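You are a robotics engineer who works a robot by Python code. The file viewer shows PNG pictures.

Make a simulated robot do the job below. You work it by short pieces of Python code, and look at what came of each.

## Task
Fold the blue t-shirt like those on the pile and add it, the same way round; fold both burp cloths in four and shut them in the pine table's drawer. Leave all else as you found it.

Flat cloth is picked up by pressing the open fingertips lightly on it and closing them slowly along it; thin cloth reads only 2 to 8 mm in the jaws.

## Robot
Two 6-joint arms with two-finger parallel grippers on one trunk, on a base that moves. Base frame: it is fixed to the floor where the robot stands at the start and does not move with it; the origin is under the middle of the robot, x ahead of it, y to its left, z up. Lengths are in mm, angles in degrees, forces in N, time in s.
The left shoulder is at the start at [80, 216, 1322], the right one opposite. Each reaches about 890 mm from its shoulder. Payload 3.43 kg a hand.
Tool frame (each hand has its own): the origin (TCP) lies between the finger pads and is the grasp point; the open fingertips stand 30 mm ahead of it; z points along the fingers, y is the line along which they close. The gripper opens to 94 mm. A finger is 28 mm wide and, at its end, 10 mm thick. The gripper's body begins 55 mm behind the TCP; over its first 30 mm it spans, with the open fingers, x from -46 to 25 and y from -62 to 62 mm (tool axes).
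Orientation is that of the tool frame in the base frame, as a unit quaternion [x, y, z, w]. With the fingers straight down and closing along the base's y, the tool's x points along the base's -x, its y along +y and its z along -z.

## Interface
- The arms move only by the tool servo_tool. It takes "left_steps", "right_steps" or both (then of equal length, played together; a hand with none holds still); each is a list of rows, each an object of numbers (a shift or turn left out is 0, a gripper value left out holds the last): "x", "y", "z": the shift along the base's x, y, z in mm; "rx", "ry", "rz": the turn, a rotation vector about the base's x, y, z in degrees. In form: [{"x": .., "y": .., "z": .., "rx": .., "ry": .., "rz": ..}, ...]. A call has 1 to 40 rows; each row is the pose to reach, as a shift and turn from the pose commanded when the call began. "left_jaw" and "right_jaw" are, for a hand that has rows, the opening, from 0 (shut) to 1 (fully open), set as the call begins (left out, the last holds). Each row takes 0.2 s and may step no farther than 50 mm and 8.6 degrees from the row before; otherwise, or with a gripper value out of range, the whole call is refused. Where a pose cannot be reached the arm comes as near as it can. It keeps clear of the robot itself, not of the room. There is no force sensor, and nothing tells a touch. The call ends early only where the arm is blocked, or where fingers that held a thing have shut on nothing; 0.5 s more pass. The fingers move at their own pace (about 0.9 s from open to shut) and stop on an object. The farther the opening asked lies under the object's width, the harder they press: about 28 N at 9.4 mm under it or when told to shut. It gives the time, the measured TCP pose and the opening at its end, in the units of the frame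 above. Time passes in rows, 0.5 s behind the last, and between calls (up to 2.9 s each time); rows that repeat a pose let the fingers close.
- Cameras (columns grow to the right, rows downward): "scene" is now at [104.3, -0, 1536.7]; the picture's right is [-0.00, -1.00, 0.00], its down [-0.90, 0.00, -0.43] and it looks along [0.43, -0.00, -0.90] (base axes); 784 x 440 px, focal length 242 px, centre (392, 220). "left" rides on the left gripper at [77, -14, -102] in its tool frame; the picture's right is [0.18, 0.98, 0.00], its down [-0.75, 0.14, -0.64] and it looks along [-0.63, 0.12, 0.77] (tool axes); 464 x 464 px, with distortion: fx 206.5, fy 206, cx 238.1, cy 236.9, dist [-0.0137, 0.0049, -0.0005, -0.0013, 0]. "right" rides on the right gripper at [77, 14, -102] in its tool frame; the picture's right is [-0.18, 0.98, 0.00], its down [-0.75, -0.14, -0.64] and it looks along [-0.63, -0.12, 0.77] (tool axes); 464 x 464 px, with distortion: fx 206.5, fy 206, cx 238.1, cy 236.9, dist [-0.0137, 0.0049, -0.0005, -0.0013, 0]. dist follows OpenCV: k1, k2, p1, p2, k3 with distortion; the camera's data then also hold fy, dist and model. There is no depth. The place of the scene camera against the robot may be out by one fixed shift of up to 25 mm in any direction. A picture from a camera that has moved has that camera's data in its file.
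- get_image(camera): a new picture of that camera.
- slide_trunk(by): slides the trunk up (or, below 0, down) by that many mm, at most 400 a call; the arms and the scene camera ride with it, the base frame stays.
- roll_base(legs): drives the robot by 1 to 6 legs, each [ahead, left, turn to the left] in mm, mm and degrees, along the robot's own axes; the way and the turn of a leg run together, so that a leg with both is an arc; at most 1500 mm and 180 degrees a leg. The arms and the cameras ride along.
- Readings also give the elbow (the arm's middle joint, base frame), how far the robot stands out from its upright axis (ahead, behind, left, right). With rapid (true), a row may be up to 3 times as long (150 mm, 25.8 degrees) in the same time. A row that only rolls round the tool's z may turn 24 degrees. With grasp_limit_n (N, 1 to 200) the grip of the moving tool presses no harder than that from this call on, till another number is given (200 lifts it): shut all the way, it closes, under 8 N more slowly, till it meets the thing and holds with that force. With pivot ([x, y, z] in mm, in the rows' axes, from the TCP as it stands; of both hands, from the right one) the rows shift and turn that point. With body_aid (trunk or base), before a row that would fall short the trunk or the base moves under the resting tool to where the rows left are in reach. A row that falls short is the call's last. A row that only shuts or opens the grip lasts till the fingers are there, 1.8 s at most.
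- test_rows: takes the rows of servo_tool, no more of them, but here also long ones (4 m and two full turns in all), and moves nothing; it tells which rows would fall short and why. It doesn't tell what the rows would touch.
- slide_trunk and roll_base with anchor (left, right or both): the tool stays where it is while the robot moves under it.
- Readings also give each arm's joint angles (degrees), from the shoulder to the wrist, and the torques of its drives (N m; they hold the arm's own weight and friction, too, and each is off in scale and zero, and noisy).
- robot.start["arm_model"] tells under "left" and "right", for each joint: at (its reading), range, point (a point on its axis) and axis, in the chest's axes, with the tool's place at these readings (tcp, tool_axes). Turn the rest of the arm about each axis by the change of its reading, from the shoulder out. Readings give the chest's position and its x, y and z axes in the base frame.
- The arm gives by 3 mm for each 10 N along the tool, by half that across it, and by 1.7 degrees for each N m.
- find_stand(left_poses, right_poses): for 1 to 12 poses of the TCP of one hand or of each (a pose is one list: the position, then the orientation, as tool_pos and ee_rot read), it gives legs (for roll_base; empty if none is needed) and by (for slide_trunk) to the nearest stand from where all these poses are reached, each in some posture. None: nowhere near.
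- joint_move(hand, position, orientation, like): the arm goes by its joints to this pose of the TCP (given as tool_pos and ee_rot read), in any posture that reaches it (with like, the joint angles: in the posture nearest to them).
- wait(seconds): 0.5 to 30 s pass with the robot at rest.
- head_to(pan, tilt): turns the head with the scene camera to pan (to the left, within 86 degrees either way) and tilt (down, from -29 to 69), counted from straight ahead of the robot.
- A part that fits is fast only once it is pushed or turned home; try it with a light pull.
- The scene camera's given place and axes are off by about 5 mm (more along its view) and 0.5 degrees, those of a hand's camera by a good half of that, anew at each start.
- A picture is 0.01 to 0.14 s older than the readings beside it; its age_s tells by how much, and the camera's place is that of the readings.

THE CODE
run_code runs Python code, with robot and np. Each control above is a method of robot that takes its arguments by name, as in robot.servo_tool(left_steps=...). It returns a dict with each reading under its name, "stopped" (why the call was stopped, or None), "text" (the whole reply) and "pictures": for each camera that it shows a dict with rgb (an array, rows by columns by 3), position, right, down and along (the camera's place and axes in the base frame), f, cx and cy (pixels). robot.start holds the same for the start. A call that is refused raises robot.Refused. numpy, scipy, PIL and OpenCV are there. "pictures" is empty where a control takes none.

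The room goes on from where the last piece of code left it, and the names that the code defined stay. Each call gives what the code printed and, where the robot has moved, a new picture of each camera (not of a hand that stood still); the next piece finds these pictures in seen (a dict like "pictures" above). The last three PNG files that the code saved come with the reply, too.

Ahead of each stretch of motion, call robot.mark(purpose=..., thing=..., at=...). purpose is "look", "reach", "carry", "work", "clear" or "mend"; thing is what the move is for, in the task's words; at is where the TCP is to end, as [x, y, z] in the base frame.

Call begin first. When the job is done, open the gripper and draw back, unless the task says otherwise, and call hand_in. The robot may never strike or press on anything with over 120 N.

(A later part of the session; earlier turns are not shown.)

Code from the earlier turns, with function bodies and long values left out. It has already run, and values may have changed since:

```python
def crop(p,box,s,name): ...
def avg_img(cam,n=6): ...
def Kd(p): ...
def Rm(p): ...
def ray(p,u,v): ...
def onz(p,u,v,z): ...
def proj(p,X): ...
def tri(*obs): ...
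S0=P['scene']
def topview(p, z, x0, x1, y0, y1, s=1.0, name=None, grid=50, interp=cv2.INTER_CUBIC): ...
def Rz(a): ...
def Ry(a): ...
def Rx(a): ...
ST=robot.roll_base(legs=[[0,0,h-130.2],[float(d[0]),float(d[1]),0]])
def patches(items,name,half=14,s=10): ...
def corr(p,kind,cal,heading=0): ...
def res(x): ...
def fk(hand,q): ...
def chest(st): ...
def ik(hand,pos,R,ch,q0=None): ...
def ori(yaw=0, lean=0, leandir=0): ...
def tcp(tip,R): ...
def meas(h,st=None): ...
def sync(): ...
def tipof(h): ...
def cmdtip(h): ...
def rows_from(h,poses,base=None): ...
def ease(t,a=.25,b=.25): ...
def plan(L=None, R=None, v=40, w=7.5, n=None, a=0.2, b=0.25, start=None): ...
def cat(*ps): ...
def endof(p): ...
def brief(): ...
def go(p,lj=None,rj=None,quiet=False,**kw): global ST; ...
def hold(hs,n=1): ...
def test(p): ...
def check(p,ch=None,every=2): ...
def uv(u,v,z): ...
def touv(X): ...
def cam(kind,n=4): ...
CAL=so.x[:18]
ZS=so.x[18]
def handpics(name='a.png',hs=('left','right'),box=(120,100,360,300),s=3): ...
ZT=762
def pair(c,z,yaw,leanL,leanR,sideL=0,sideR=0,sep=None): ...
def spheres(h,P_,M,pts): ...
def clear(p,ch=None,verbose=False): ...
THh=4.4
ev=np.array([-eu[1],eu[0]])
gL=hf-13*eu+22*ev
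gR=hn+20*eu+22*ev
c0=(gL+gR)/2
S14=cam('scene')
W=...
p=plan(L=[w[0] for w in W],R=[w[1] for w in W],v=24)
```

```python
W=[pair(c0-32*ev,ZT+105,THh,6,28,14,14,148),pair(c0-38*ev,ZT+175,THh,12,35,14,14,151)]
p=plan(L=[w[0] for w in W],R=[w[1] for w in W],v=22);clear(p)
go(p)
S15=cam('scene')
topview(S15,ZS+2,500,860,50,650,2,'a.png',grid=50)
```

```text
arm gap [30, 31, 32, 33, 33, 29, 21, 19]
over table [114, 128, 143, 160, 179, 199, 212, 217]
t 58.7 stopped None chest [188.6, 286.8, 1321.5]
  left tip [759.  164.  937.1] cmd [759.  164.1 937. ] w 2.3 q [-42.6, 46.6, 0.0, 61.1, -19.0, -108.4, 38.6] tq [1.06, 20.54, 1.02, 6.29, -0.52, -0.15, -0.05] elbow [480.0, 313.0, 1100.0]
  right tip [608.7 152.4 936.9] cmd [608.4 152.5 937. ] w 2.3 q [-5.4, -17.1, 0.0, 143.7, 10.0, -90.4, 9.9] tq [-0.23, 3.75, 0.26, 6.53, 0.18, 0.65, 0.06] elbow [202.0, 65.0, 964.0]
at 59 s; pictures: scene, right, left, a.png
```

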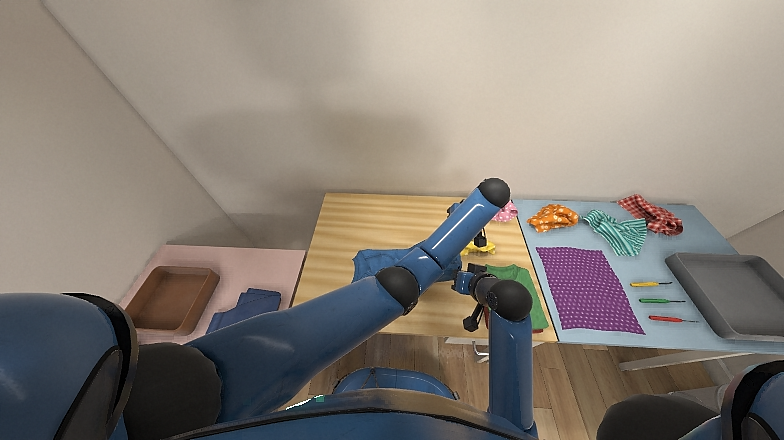

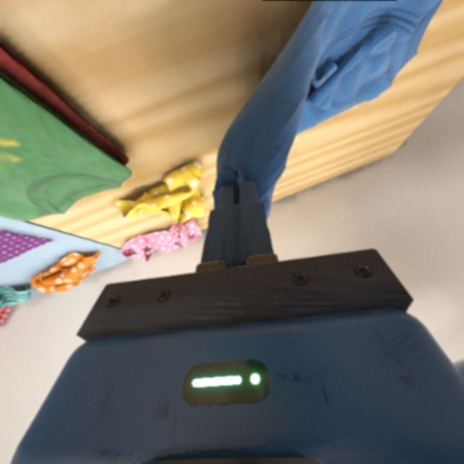

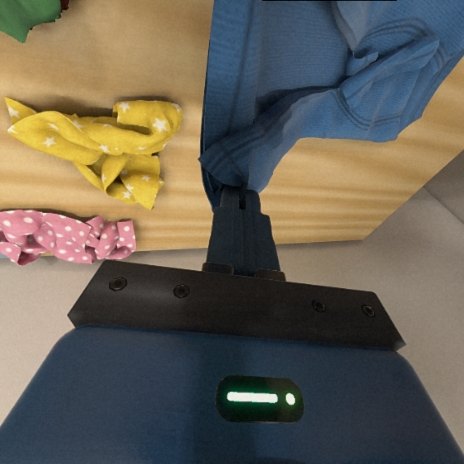

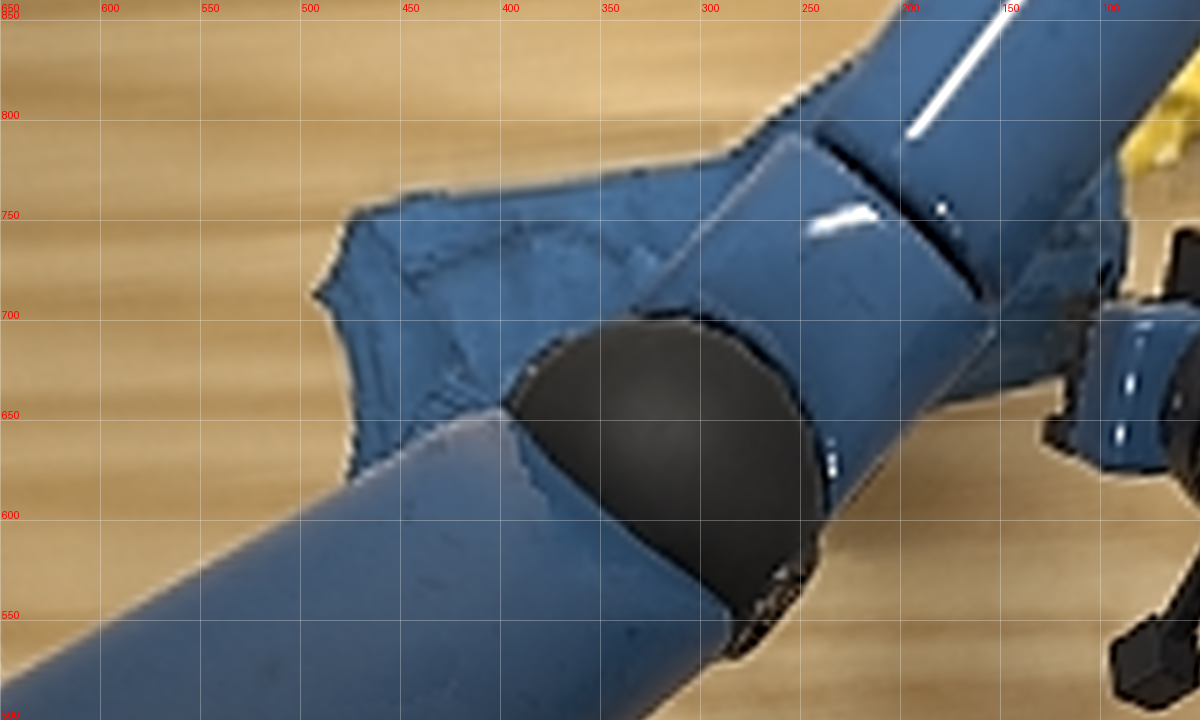

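```python
L15=cam('left');R15=cam('right')
topview(L15,ZS+2,520,860,150,560,2.5,'a.png',grid=25)
topview(R15,ZS+2,520,860,150,560,2.5,'b.png',grid=25)
ce=np.array([668.,441.]);TH2=5
ev2=Rz(TH2)[:2,1]
W=[pair(ce-225*ev2,ZT+188,THh,18,40,6,10,151),pair(ce-150*ev2,ZT+165,THh,16,36,-10,3,151),pair(ce-70*ev2,ZT+95,TH2,8,27,-26,0,151),pair(ce-12*ev2,ZT+40,TH2,1,19,-34,0,151),pair(ce,ZT+22,TH2,0,18,-36,0,151)]
p=plan(L=[w[0] for w in W],R=[w[1] for w in W],v=26);clear(p);test(p)
```

```text
arm gap [17, 11, 5, -1, -2, 0, 4, 8, 13, 19, 25, 27, 27, 28, 30, 31, 31, 31, 31]
over table [217, 219, 220, 219, 218, 205, 193, 184, 178, 185, 172, 151, 132, 113, 94, 79, 67, 59, 57]
every row is in reach
at 59 s; pictures: scene, a.png, b.png
```

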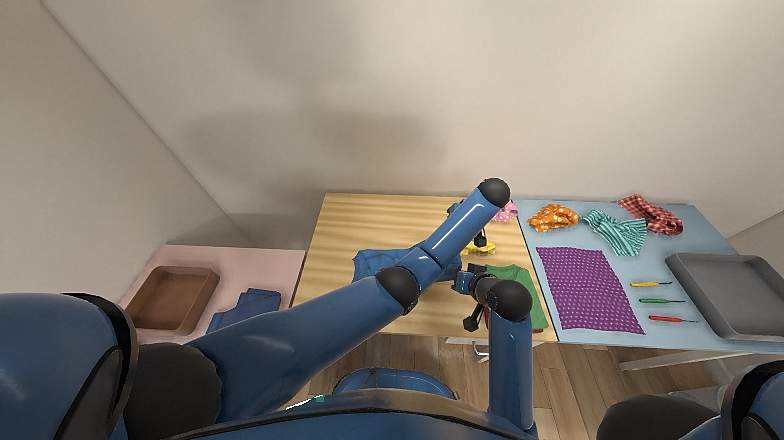

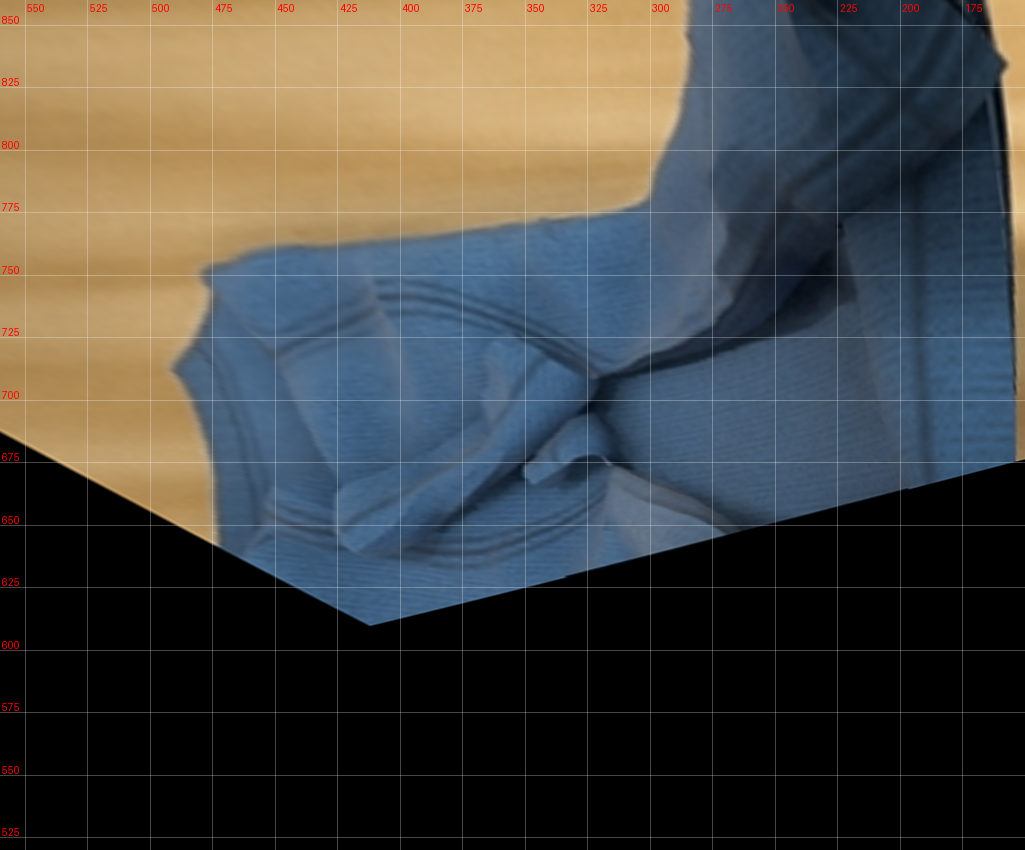

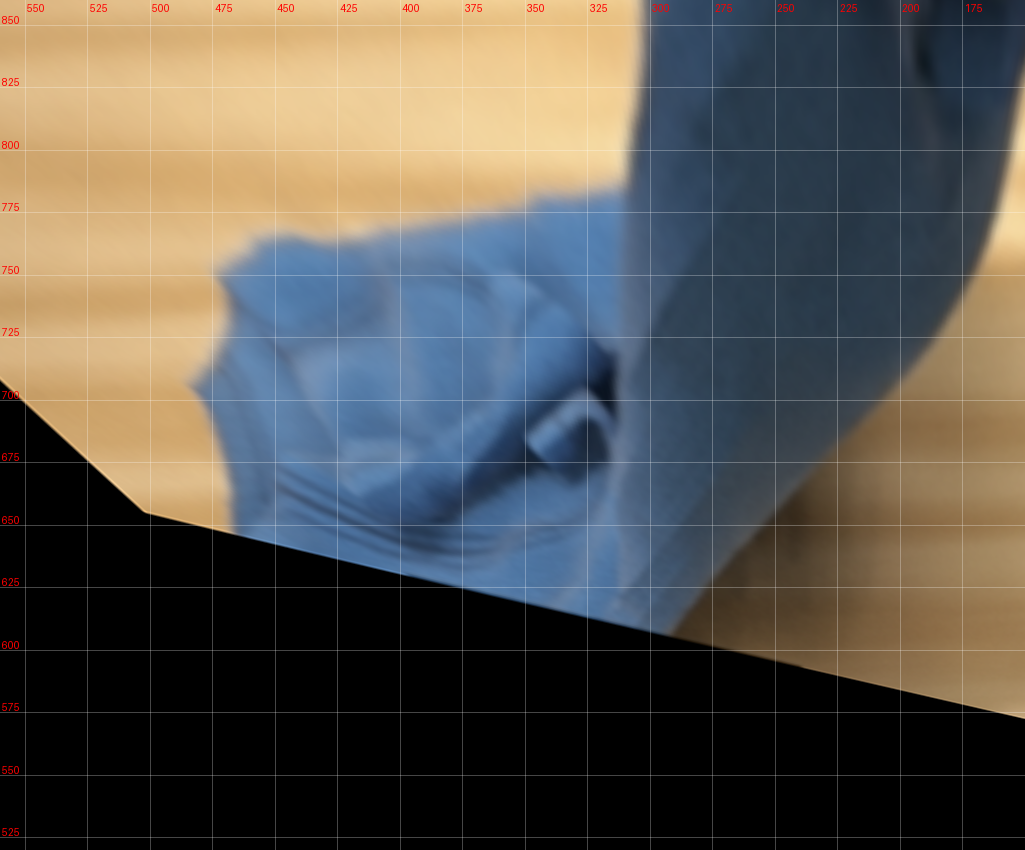

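```python
ce=np.array([672.,441.])
for (l1,r1,l2,r2) in((14,34,12,30),(13,38,12,36),(12,30,10,28)):
    W=[pair(ce-230*ev2,ZT+180,THh,l1,r1,10,10,153),pair(ce-150*ev2,ZT+160,THh,l2,r2,-10,0,153),pair(ce-70*ev2,ZT+95,TH2,5,25,-26,0,151),pair(ce-12*ev2,ZT+40,TH2,1,19,-34,-4,151),pair(ce,ZT+22,TH2,0,18,-36,-6,151)]
    p=plan(L=[w[0] for w in W],R=[w[1] for w in W],v=26);clear(p)
```

```text
arm gap [17, 12, 5, -2, -4, -2, 1, 6, 12, 19, 26, 30, 31, 30, 26, 21, 15, 12, 11]
over table [217, 220, 222, 224, 225, 216, 202, 192, 186, 180, 172, 151, 132, 113, 94, 79, 67, 59, 57]
arm gap [17, 13, 8, 1, 0, 0, 3, 7, 13, 19, 25, 31, 31, 30, 26, 21, 15, 12, 11]
over table [217, 217, 217, 215, 214, 210, 203, 192, 186, 180, 172, 151, 132, 113, 94, 79, 67, 59, 57]
arm gap [17, 13, 6, -1, -3, -1, 2, 7, 12, 19, 26, 31, 31, 30, 26, 21, 15, 12, 11]
over table [218, 222, 227, 233, 234, 220, 207, 196, 188, 182, 173, 151, 132, 113, 94, 79, 67, 59, 57]
at 59 s; pictures: none, as the robot has not moved
```

```python
W=[pair(ce-235*ev2,ZT+180,THh,14,37,-4,18,153),pair(ce-150*ev2,ZT+160,THh,12,34,-20,10,153),pair(ce-70*ev2,ZT+95,TH2,5,25,-30,2,151),pair(ce-12*ev2,ZT+40,TH2,1,19,-35,-2,151),pair(ce,ZT+22,TH2,0,18,-36,-3,151)]
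p=plan(L=[w[0] for w in W],R=[w[1] for w in W],v=26);clear(p);test(p)
```

```text
arm gap [19, 19, 24, 32, 33, 32, 32, 31, 31, 30, 30, 31, 31, 31, 31, 29, 25, 22, 21]
over table [217, 218, 218, 217, 217, 205, 194, 185, 180, 176, 168, 148, 129, 111, 93, 78, 66, 59, 57]
every row is in reach
at 59 s; pictures: scene
```

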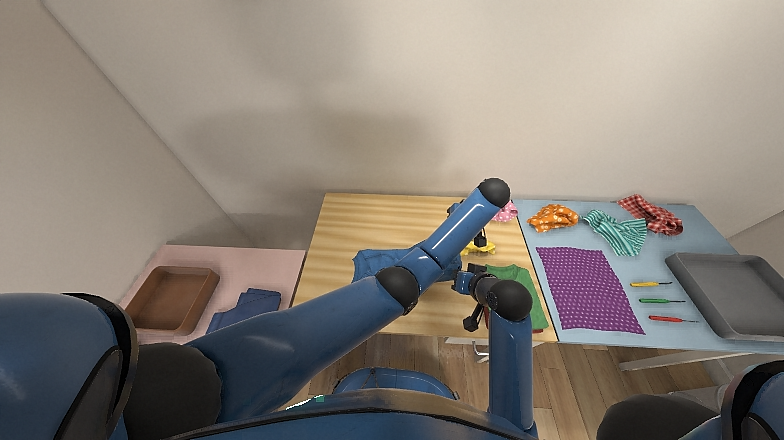

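```python
go(p)
S16=cam('scene');L16=cam('left');R16=cam('right')
topview(S16,ZS+6,500,860,150,650,2,'a.png',grid=50)
topview(L16,ZS+6,560,820,250,560,3,'b.png',grid=20)
topview(R16,ZS+6,520,800,250,560,3,'c.png',grid=20)
```

```text
t 63.2 stopped None chest [188.7, 287.0, 1321.6]
  left tip [746.6 447.9 784.2] cmd [747.2 447.6 784. ] w 2.3 q [8.6, 20.0, 0.0, 73.3, 35.8, -95.6, -1.7] tq [0.26, 14.31, 0.98, 5.56, 0.62, -0.15, 0.09] elbow [421.0, 531.0, 994.0]
  right tip [597.1 435.2 783.7] cmd [596.8 434.4 784. ] w 2.3 q [-54.5, 14.5, 0.0, 87.0, -15.8, -92.2, 48.3] tq [-0.41, 14.03, 0.06, 7.24, -0.3, 0.18, 0.01] elbow [344.0, 178.0, 980.0]
at 63 s; pictures: scene, right, left, a.png, b.png, c.png
```

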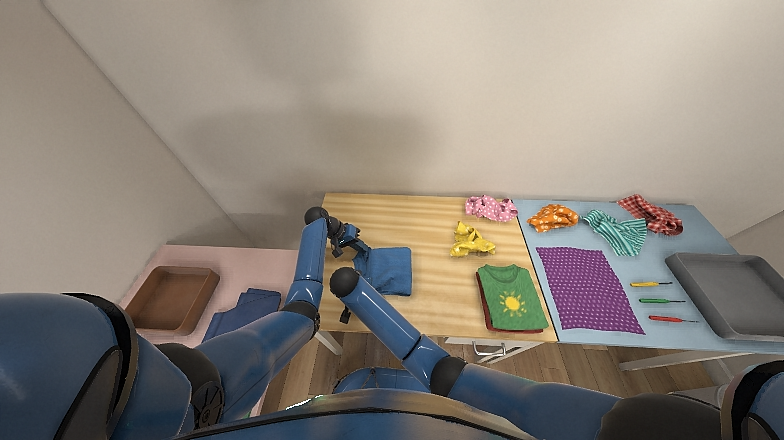

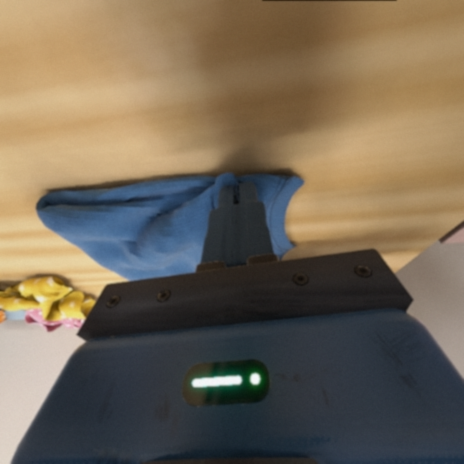

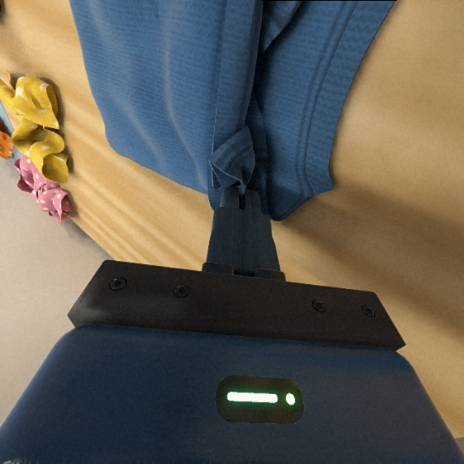

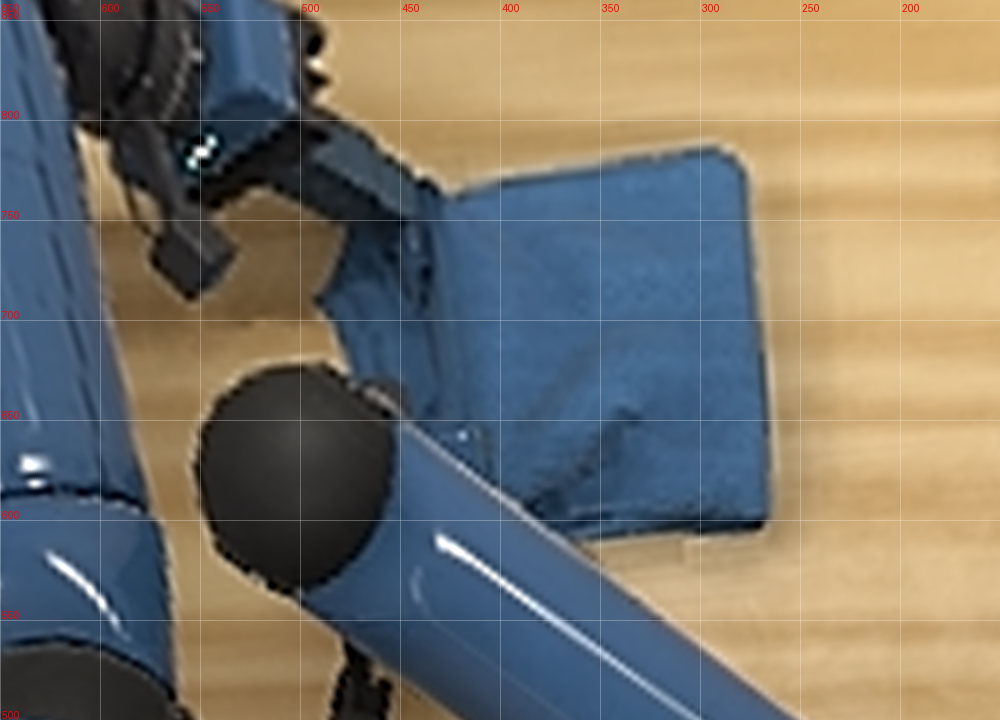

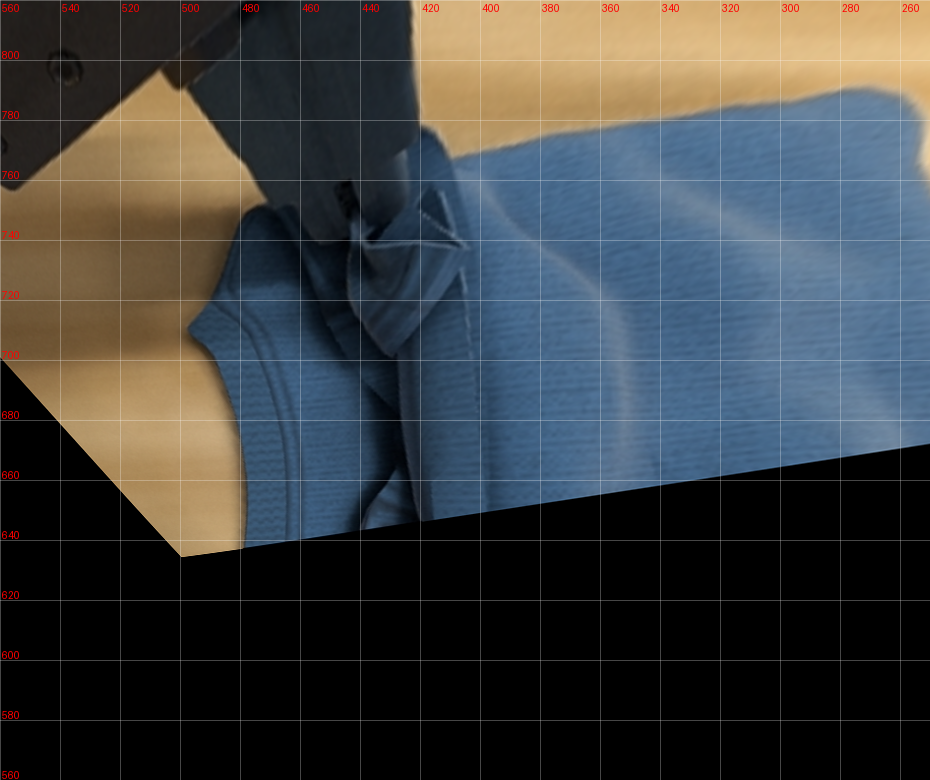

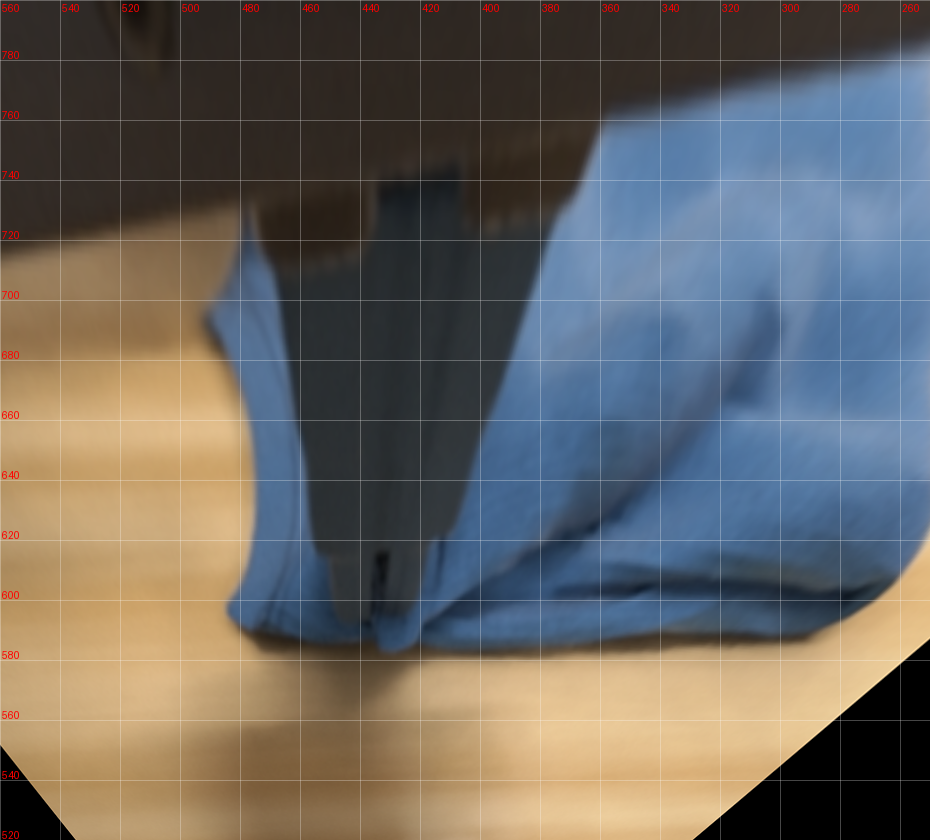

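```python
robot.mark(purpose="reach", thing="blue t-shirt", at=[762,292,800])
W=[pair(ce+13*ev2,ZT+24,TH2,0,18,-36,-2,151)]
pa=plan(L=[w[0] for w in W],R=[w[1] for w in W],n=3)
go(pa,lj=26,rj=26,quiet=True)
fn=np.array([596.,265.]);ff=np.array([785.,278.]);THf=4.5
cf=(fn+ff)/2+Rz(THf)[:2,1]*17
W=[pair(ce+26*ev2,ZT+52,TH2,0,18,-33,3,151),pair(ce-30*ev2,ZT+78,TH2,2,19,-20,6,151),pair(cf+45*ev2,ZT+66,THf,0,18,-2,7,149),pair(cf,ZT+40,THf,0,17,7,7,148)]
p=plan(L=[w[0] for w in W],R=[w[1] for w in W],v=32);clear(p);test(p)
go(p,lj=50,rj=50)
S17=cam('scene');L17=cam('left');R17=cam('right')
topview(S17,ZS+6,500,860,150,650,2,'a.png',grid=50)
topview(L17,ZS+8,600,860,200,520,3,'b.png',grid=20)
topview(R17,ZS+8,520,800,200,520,3,'c.png',grid=20)
```

```text
arm gap [19, 22, 20, 20, 22, 22, 18, 17, 16, 15]
over table [68, 92, 117, 135, 142, 139, 132, 121, 111, 107]
every row is in reach
t 66.8 stopped None chest [188.6, 286.9, 1321.6]
  left tip [763.  294.2 802.1] cmd [762.9 294.3 802. ] w 50.3 q [-26.6, 34.6, 0.0, 60.4, -6.1, -98.7, 29.3] tq [0.31, 17.76, 0.83, 5.78, -0.04, -0.15, -0.05] elbow [477.0, 403.0, 1045.0]
  right tip [616.2 282.6 802.4] cmd [615.4 282.6 802. ] w 50.3 q [-31.4, -3.3, 0.0, 112.2, -1.9, -90.7, 28.7] tq [0.13, 8.25, 0.14, 6.73, 0.03, 0.22, -0.03] elbow [287.0, 82.0, 958.0]
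at 67 s; pictures: scene, right, left, a.png, b.png, c.png
```

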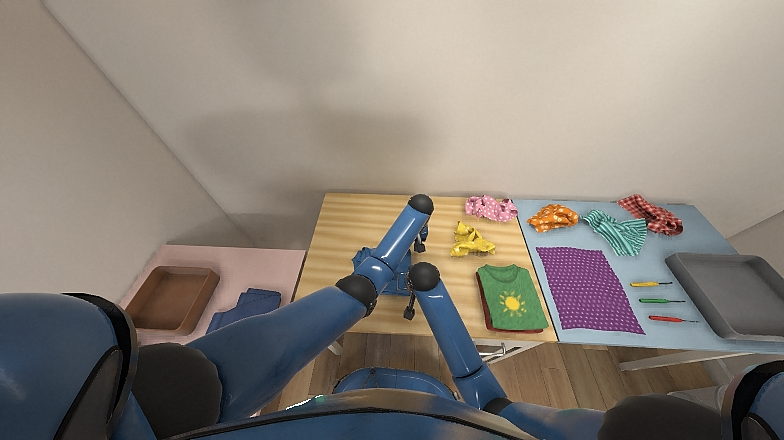

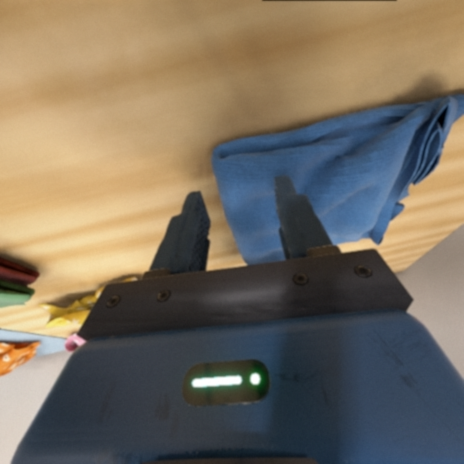

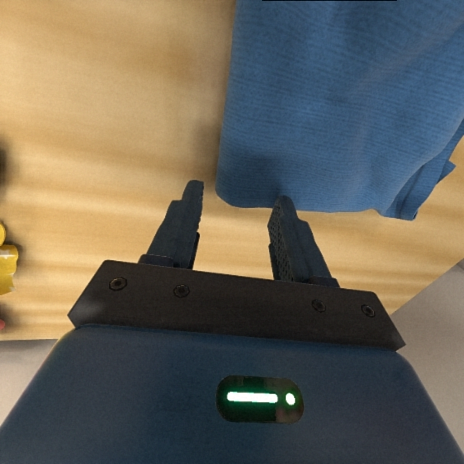

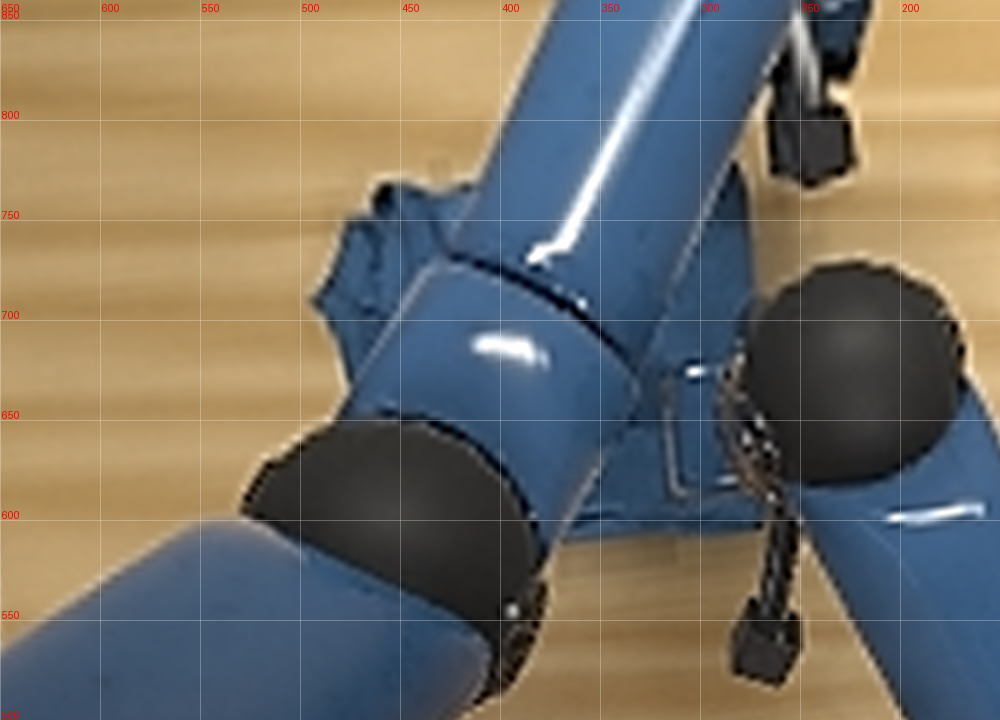

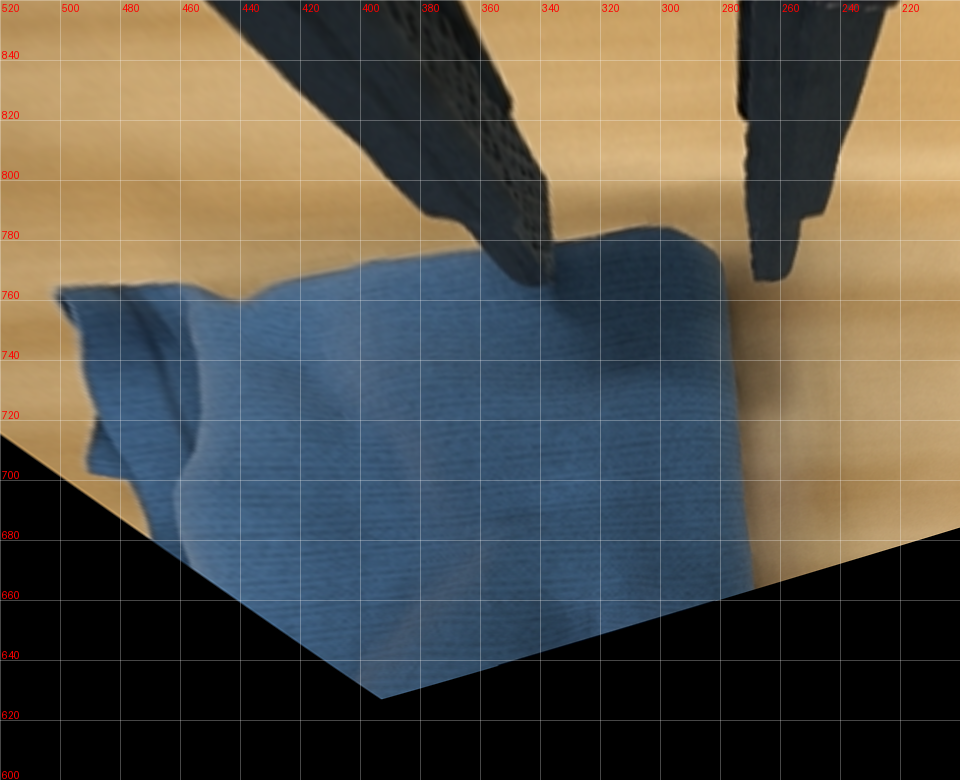

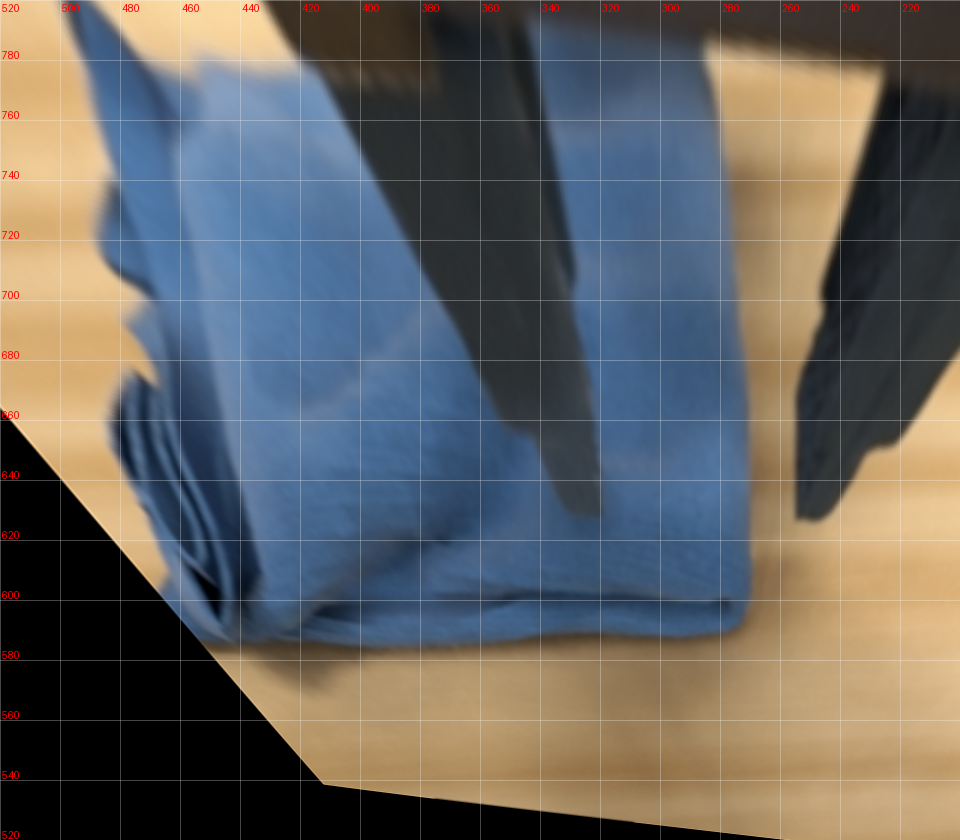

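```python
THf=3.6;cf=np.array([689.,292.5])
W=[pair(cf,ZT+12,THf,0,17,7,7,148),pair(cf,762.5,THf,0,17,7,7,148)]
p=plan(L=[w[0] for w in W],R=[(w[1][0]+[0,0,3],w[1][1]) for w in W],v=11,b=.6);clear(p)
go(p)
handpics('a.png')
```

```text
arm gap [15, 15, 15, 16, 16, 17, 17]
over table [104, 97, 88, 81, 75, 72, 71]
t 68.5 stopped None chest [187.8, 286.7, 1321.7]
  left tip [762.5 297.1 764.7] cmd [762.9 297.1 762.5] w 50.3 q [-26.4, 35.1, 0.0, 52.8, -6.2, -91.6, 28.8] tq [0.75, 16.0, 0.22, 4.68, -0.09, -0.08, 0.07] elbow [480.0, 402.0, 1047.0]
  right tip [615.6 288.1 767.6] cmd [615.1 287.9 765.5] w 50.3 q [-32.5, -3.7, 0.0, 106.2, -2.7, -84.4, 31.0] tq [-0.69, 6.45, 0.11, 5.79, 0.05, -0.01, 0.04] elbow [284.0, 81.0, 958.0]
at 69 s; pictures: scene, right, left, a.png
```

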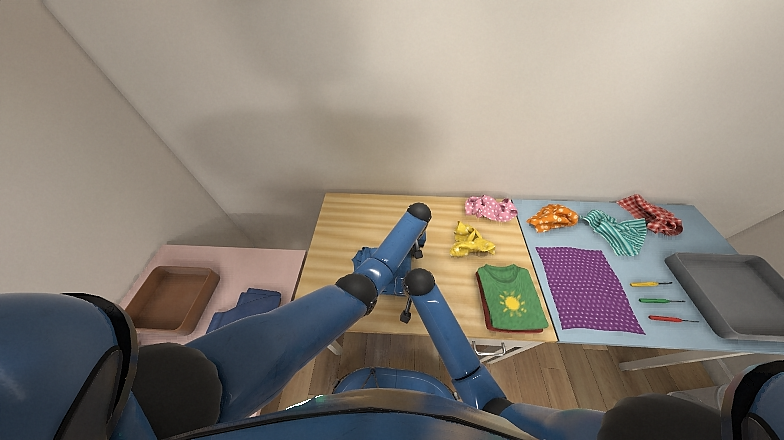

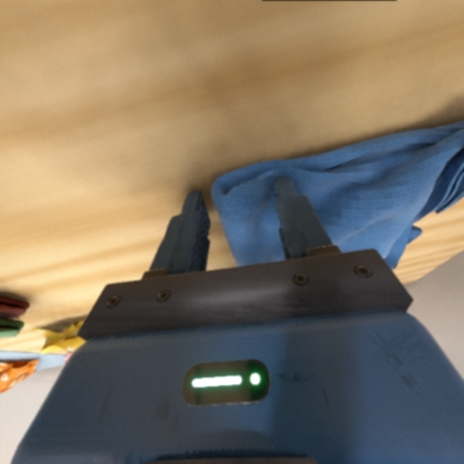

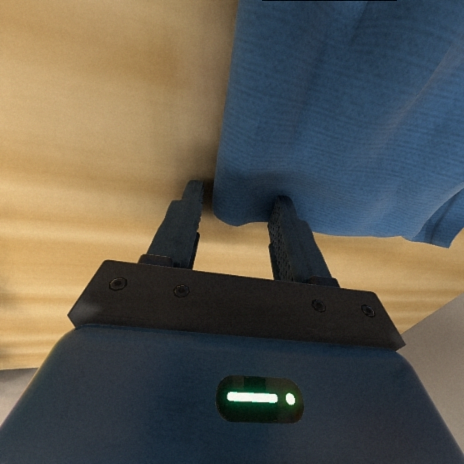

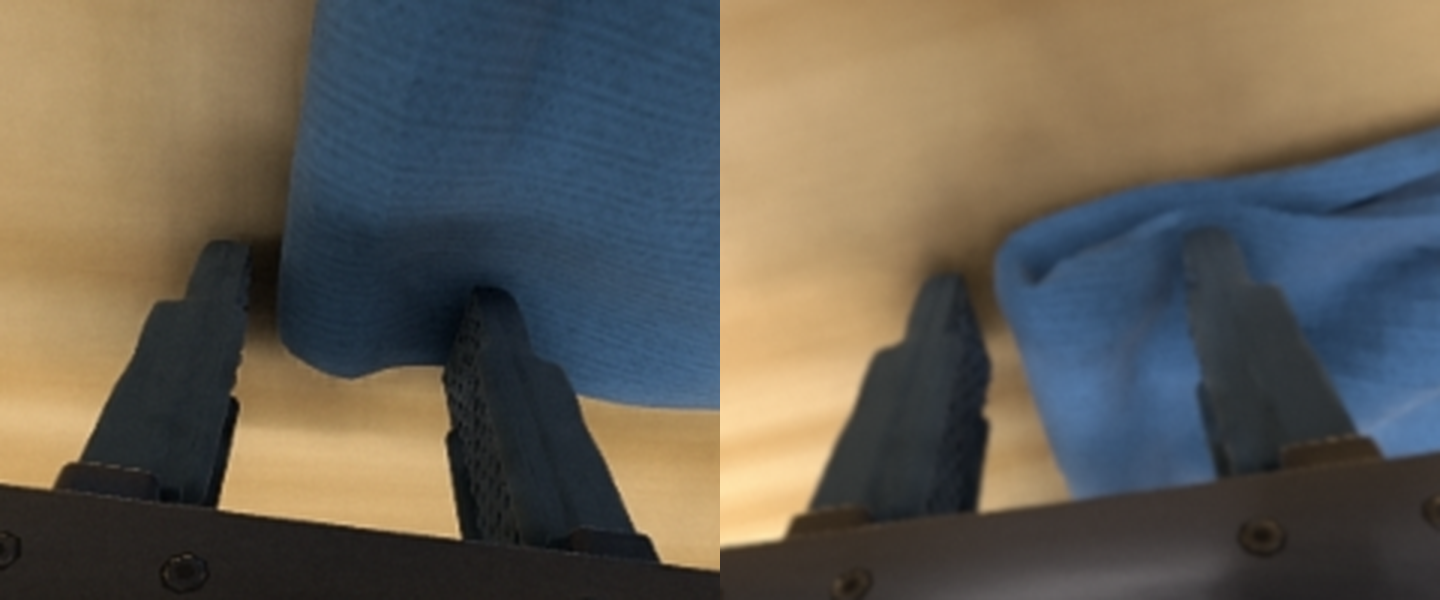

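```python
go(hold(('left','right'),4),lj=0,rj=0,grasp_limit_n=25)
handpics('a.png')
```

```text
t 71.8 stopped None chest [187.0, 286.9, 1321.6]
  left tip [762.9 296.8 766.7] cmd [762.9 297.1 762.5] w 7.8 q [-26.4, 34.8, 0.0, 53.6, -6.1, -91.7, 28.9] tq [0.11, 14.19, 0.68, 3.74, 0.17, 0.42, 0.08] elbow [479.1, 403.0, 1045.0]
  right tip [615.5 288.7 768.1] cmd [615.1 287.9 765.5] w 7.0 q [-32.5, -3.7, 0.0, 106.2, -2.7, -84.3, 31.0] tq [-0.32, 6.83, 0.17, 5.58, -0.15, 0.0, 0.01] elbow [284.0, 81.0, 958.0]
at 72 s; pictures: scene, right, left, a.png
```

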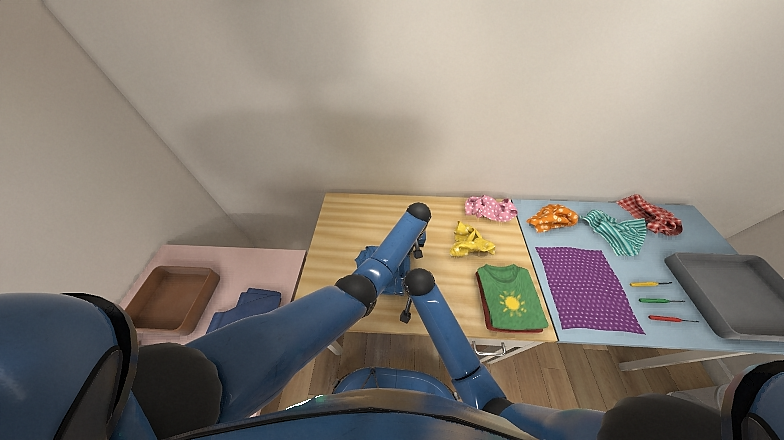

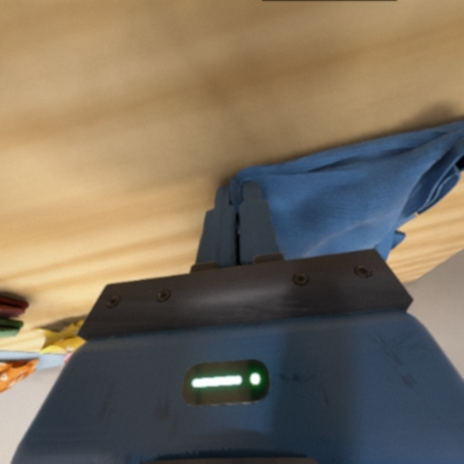

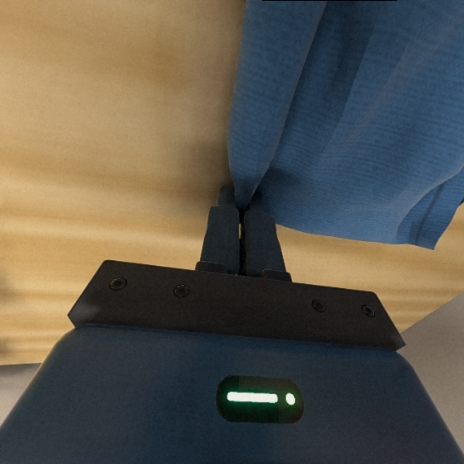

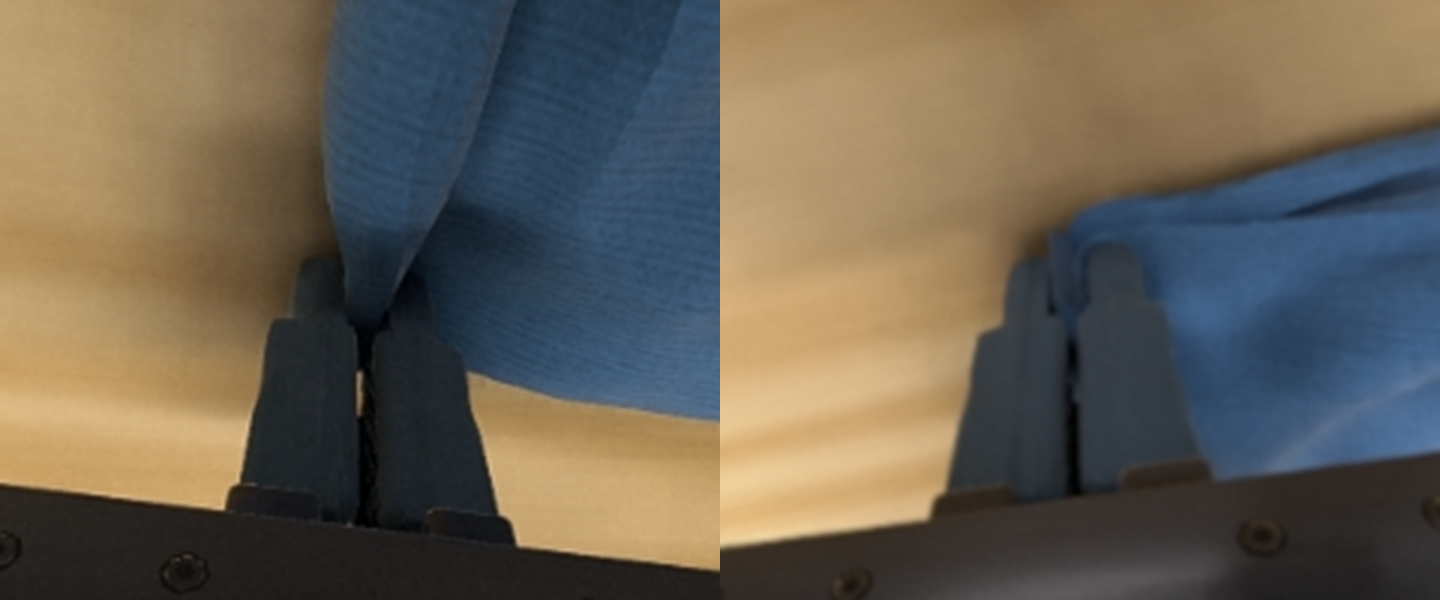

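```python
S18=cam('scene')
topview(S18,792,480,820,-220,120,2.5,'a.png',grid=20)
topview(corr(S0,'scene',CAL,.1),792,480,820,-220,120,2.5,'b.png',grid=20)
W=[pair(cf+8*ev2,ZT+40,THf,1,20,4,7,148),pair(cf+35*ev2,ZT+128,THf,8,29,-4,9,150)]
p=plan(L=[w[0] for w in W],R=[w[1] for w in W],v=22);clear(p);test(p)
ch=chest(ST);ch2=(ch[0]+[0,0,135],ch[1])
st={h:(x[0]+[0,0,135],x[1]) for h,x in endof(p).items()}
def pair2(c,z,yaw,lL,lR,fw,sep=150,dR=0):
    # lL,lR: lean within the packet's plane; fw: lean across it (fingers toward the shirt's front)
    return pair(np.array(c,float),z,yaw,lL,lR,-fw,-fw+dR,sep)
W=[pair2((700,305),ZT+266,48,4,24,8),pair2((715,275),ZT+268,94,0,17,14)]
p2=plan(L=[w[0] for w in W],R=[w[1] for w in W],v=25,w=6,start=st);clear(p2,ch2);check(p2,ch2,4)
```

```text
arm gap [18, 17, 18, 19, 20, 12, 6, 4]
over table [76, 92, 111, 129, 147, 165, 179, 184]
every row is in reach
arm gap [5, 9, 15, 23, 32, 33, 33, 34, 34, 34, 33, 32, 30, 29, 29, 29, 30, 31, 31, 32, 32]
over table [319, 319, 319, 320, 320, 321, 323, 323, 322, 321, 319, 317, 314, 313, 315, 317, 319, 309, 310, 311, 312]
left 0 [ 756.  335. 1055.] q [ -20.   26.    0.   91.    1. -108.   23.] err 0.0 elbow [ 443.  443. 1147.]
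left 4 [ 755.  349. 1056.] q [ -18.   25.    0.   93.    1. -109.   37.] err 0.0 elbow [ 440.  449. 1144.]
left 8 [ 748.  361. 1057.] q [ -18.   23.    0.   95.    0. -110.   57.] err 0.0 elbow [ 434.  454. 1139.]
left 12 [ 736.  361. 1058.] q [ -19.   21.    0.   99.   -2. -110.   80.] err 0.0 elbow [ 419.  455. 1132.]
left 16 [ 713.  355. 1059.] q [ -21.   17.    0.  105.   -5. -110.  103.] err 0.0 elbow [ 396.  455. 1121.]
left 20 [ 703.  349. 1059.] q [ -23.   16.    0.  107.   -6. -110.  113.] err 0.0 elbow [ 387.  454. 1118.]
right 0 [ 597.  316. 1051.] q [-41.  -3.   0. 124. -11. -93.  37.] err 0.0 elbow [ 286.   86. 1093.]
right 4 [ 608.  288. 1052.] q [-34.  -4.   0. 126.  -6. -94.  15.] err 0.0 elbow [ 283.   81. 1093.]
right 8 [ 630.  253. 1054.] q [-25.  -2.   0. 125.   1. -97. -15.] err 0.0 elbow [ 294.   84. 1093.]
right 12 [ 659.  223. 1056.] q [ -16.    2.    0.  122.    9. -101.  -44.] err 0.0 elbow [ 320.   88. 1096.]
right 16 [ 697.  199. 1057.] q [  -9.    9.    0.  114.   15. -105.  -71.] err 0.0 elbow [ 364.   89. 1105.]
right 20 [ 714.  191. 1058.] q [  -7.   12.    0.  110.   17. -106.  -81.] err 0.0 elbow [ 385.   89. 1111.]
at 75 s; pictures: scene, a.png, b.png
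```

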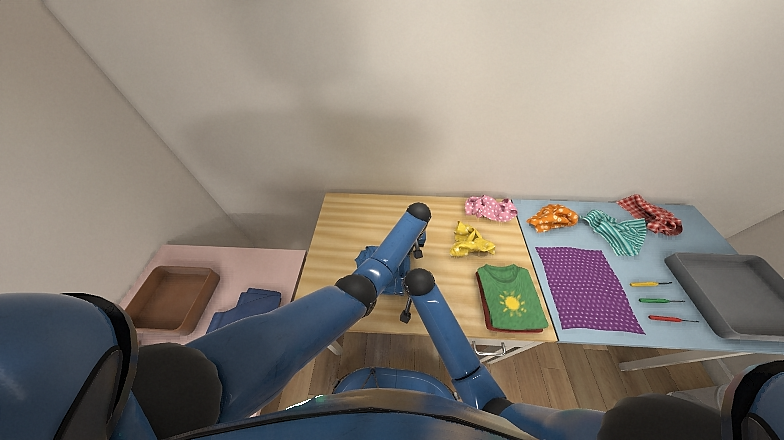

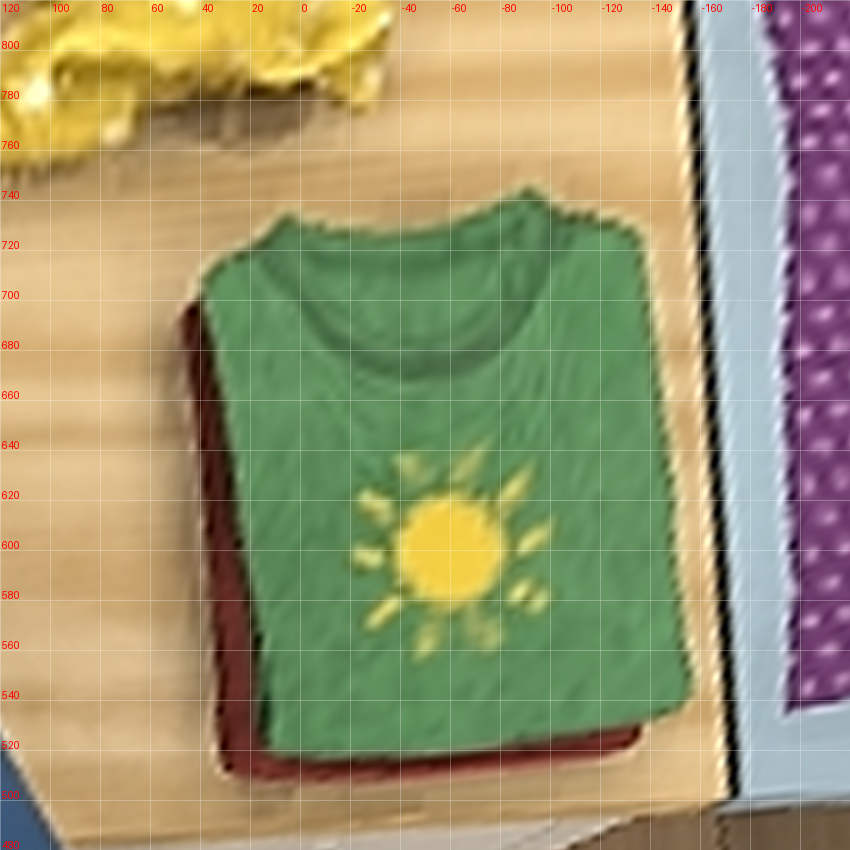

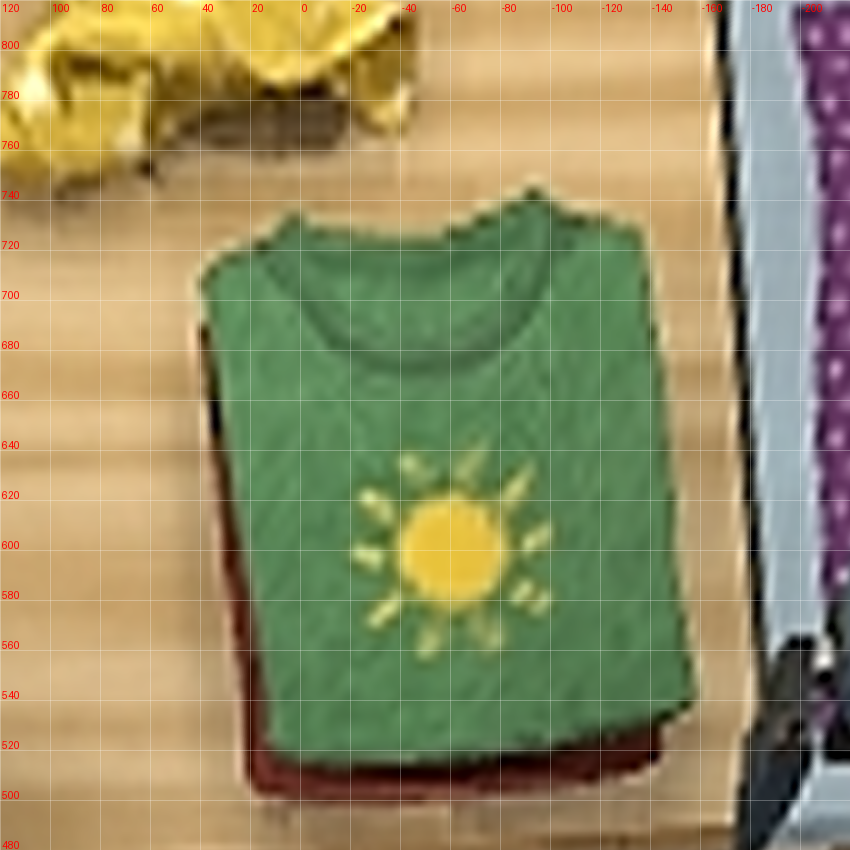

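```python
robot.mark(purpose="carry", thing="blue t-shirt", at=[520,10,835])
W=[pair(cf+6*ev2,ZT+40,THf,1,20,2,8,148),pair(cf+22*ev2,ZT+128,THf,8,29,-10,14,150)]
p=plan(L=[w[0] for w in W],R=[w[1] for w in W],v=22,b=.1);clear(p)
go(p,quiet=True)
def trunk(by):
    global ST
    z0=ST['chest position'][2]
    ST=robot.slide_trunk(by=by)
    if ST['stopped']: print(ST['text'])
    sync()
trunk(135);brief()
S19=cam('scene');crop(S19,(280,170,560,360),4.5,'a.png')
```

```text
arm gap [19, 23, 30, 32, 30, 27, 27]
over table [77, 94, 112, 130, 148, 166, 178]
t 78.8 stopped None chest [188.8, 286.8, 1456.3]
  left tip [ 761.4  319.7 1024. ] cmd [ 761.4  319.7 1024. ] w 7.0 q [-18.8, 24.9, 0.0, 92.0, 6.5, -106.1, 24.3] tq [0.9, 16.86, 0.47, 5.87, 0.09, 0.4, 0.08] elbow [441.0, 448.0, 1143.0]
  right tip [ 612.9  309.6 1024.1] cmd [ 612.9  309.6 1024.1] w 7.0 q [-37.2, -5.8, 0.0, 126.8, -6.2, -89.7, 36.6] tq [-0.46, 7.6, 0.08, 7.34, 0.03, 0.35, -0.02] elbow [273.0, 73.0, 1092.0]
at 79 s; pictures: scene, right, left, a.png
```

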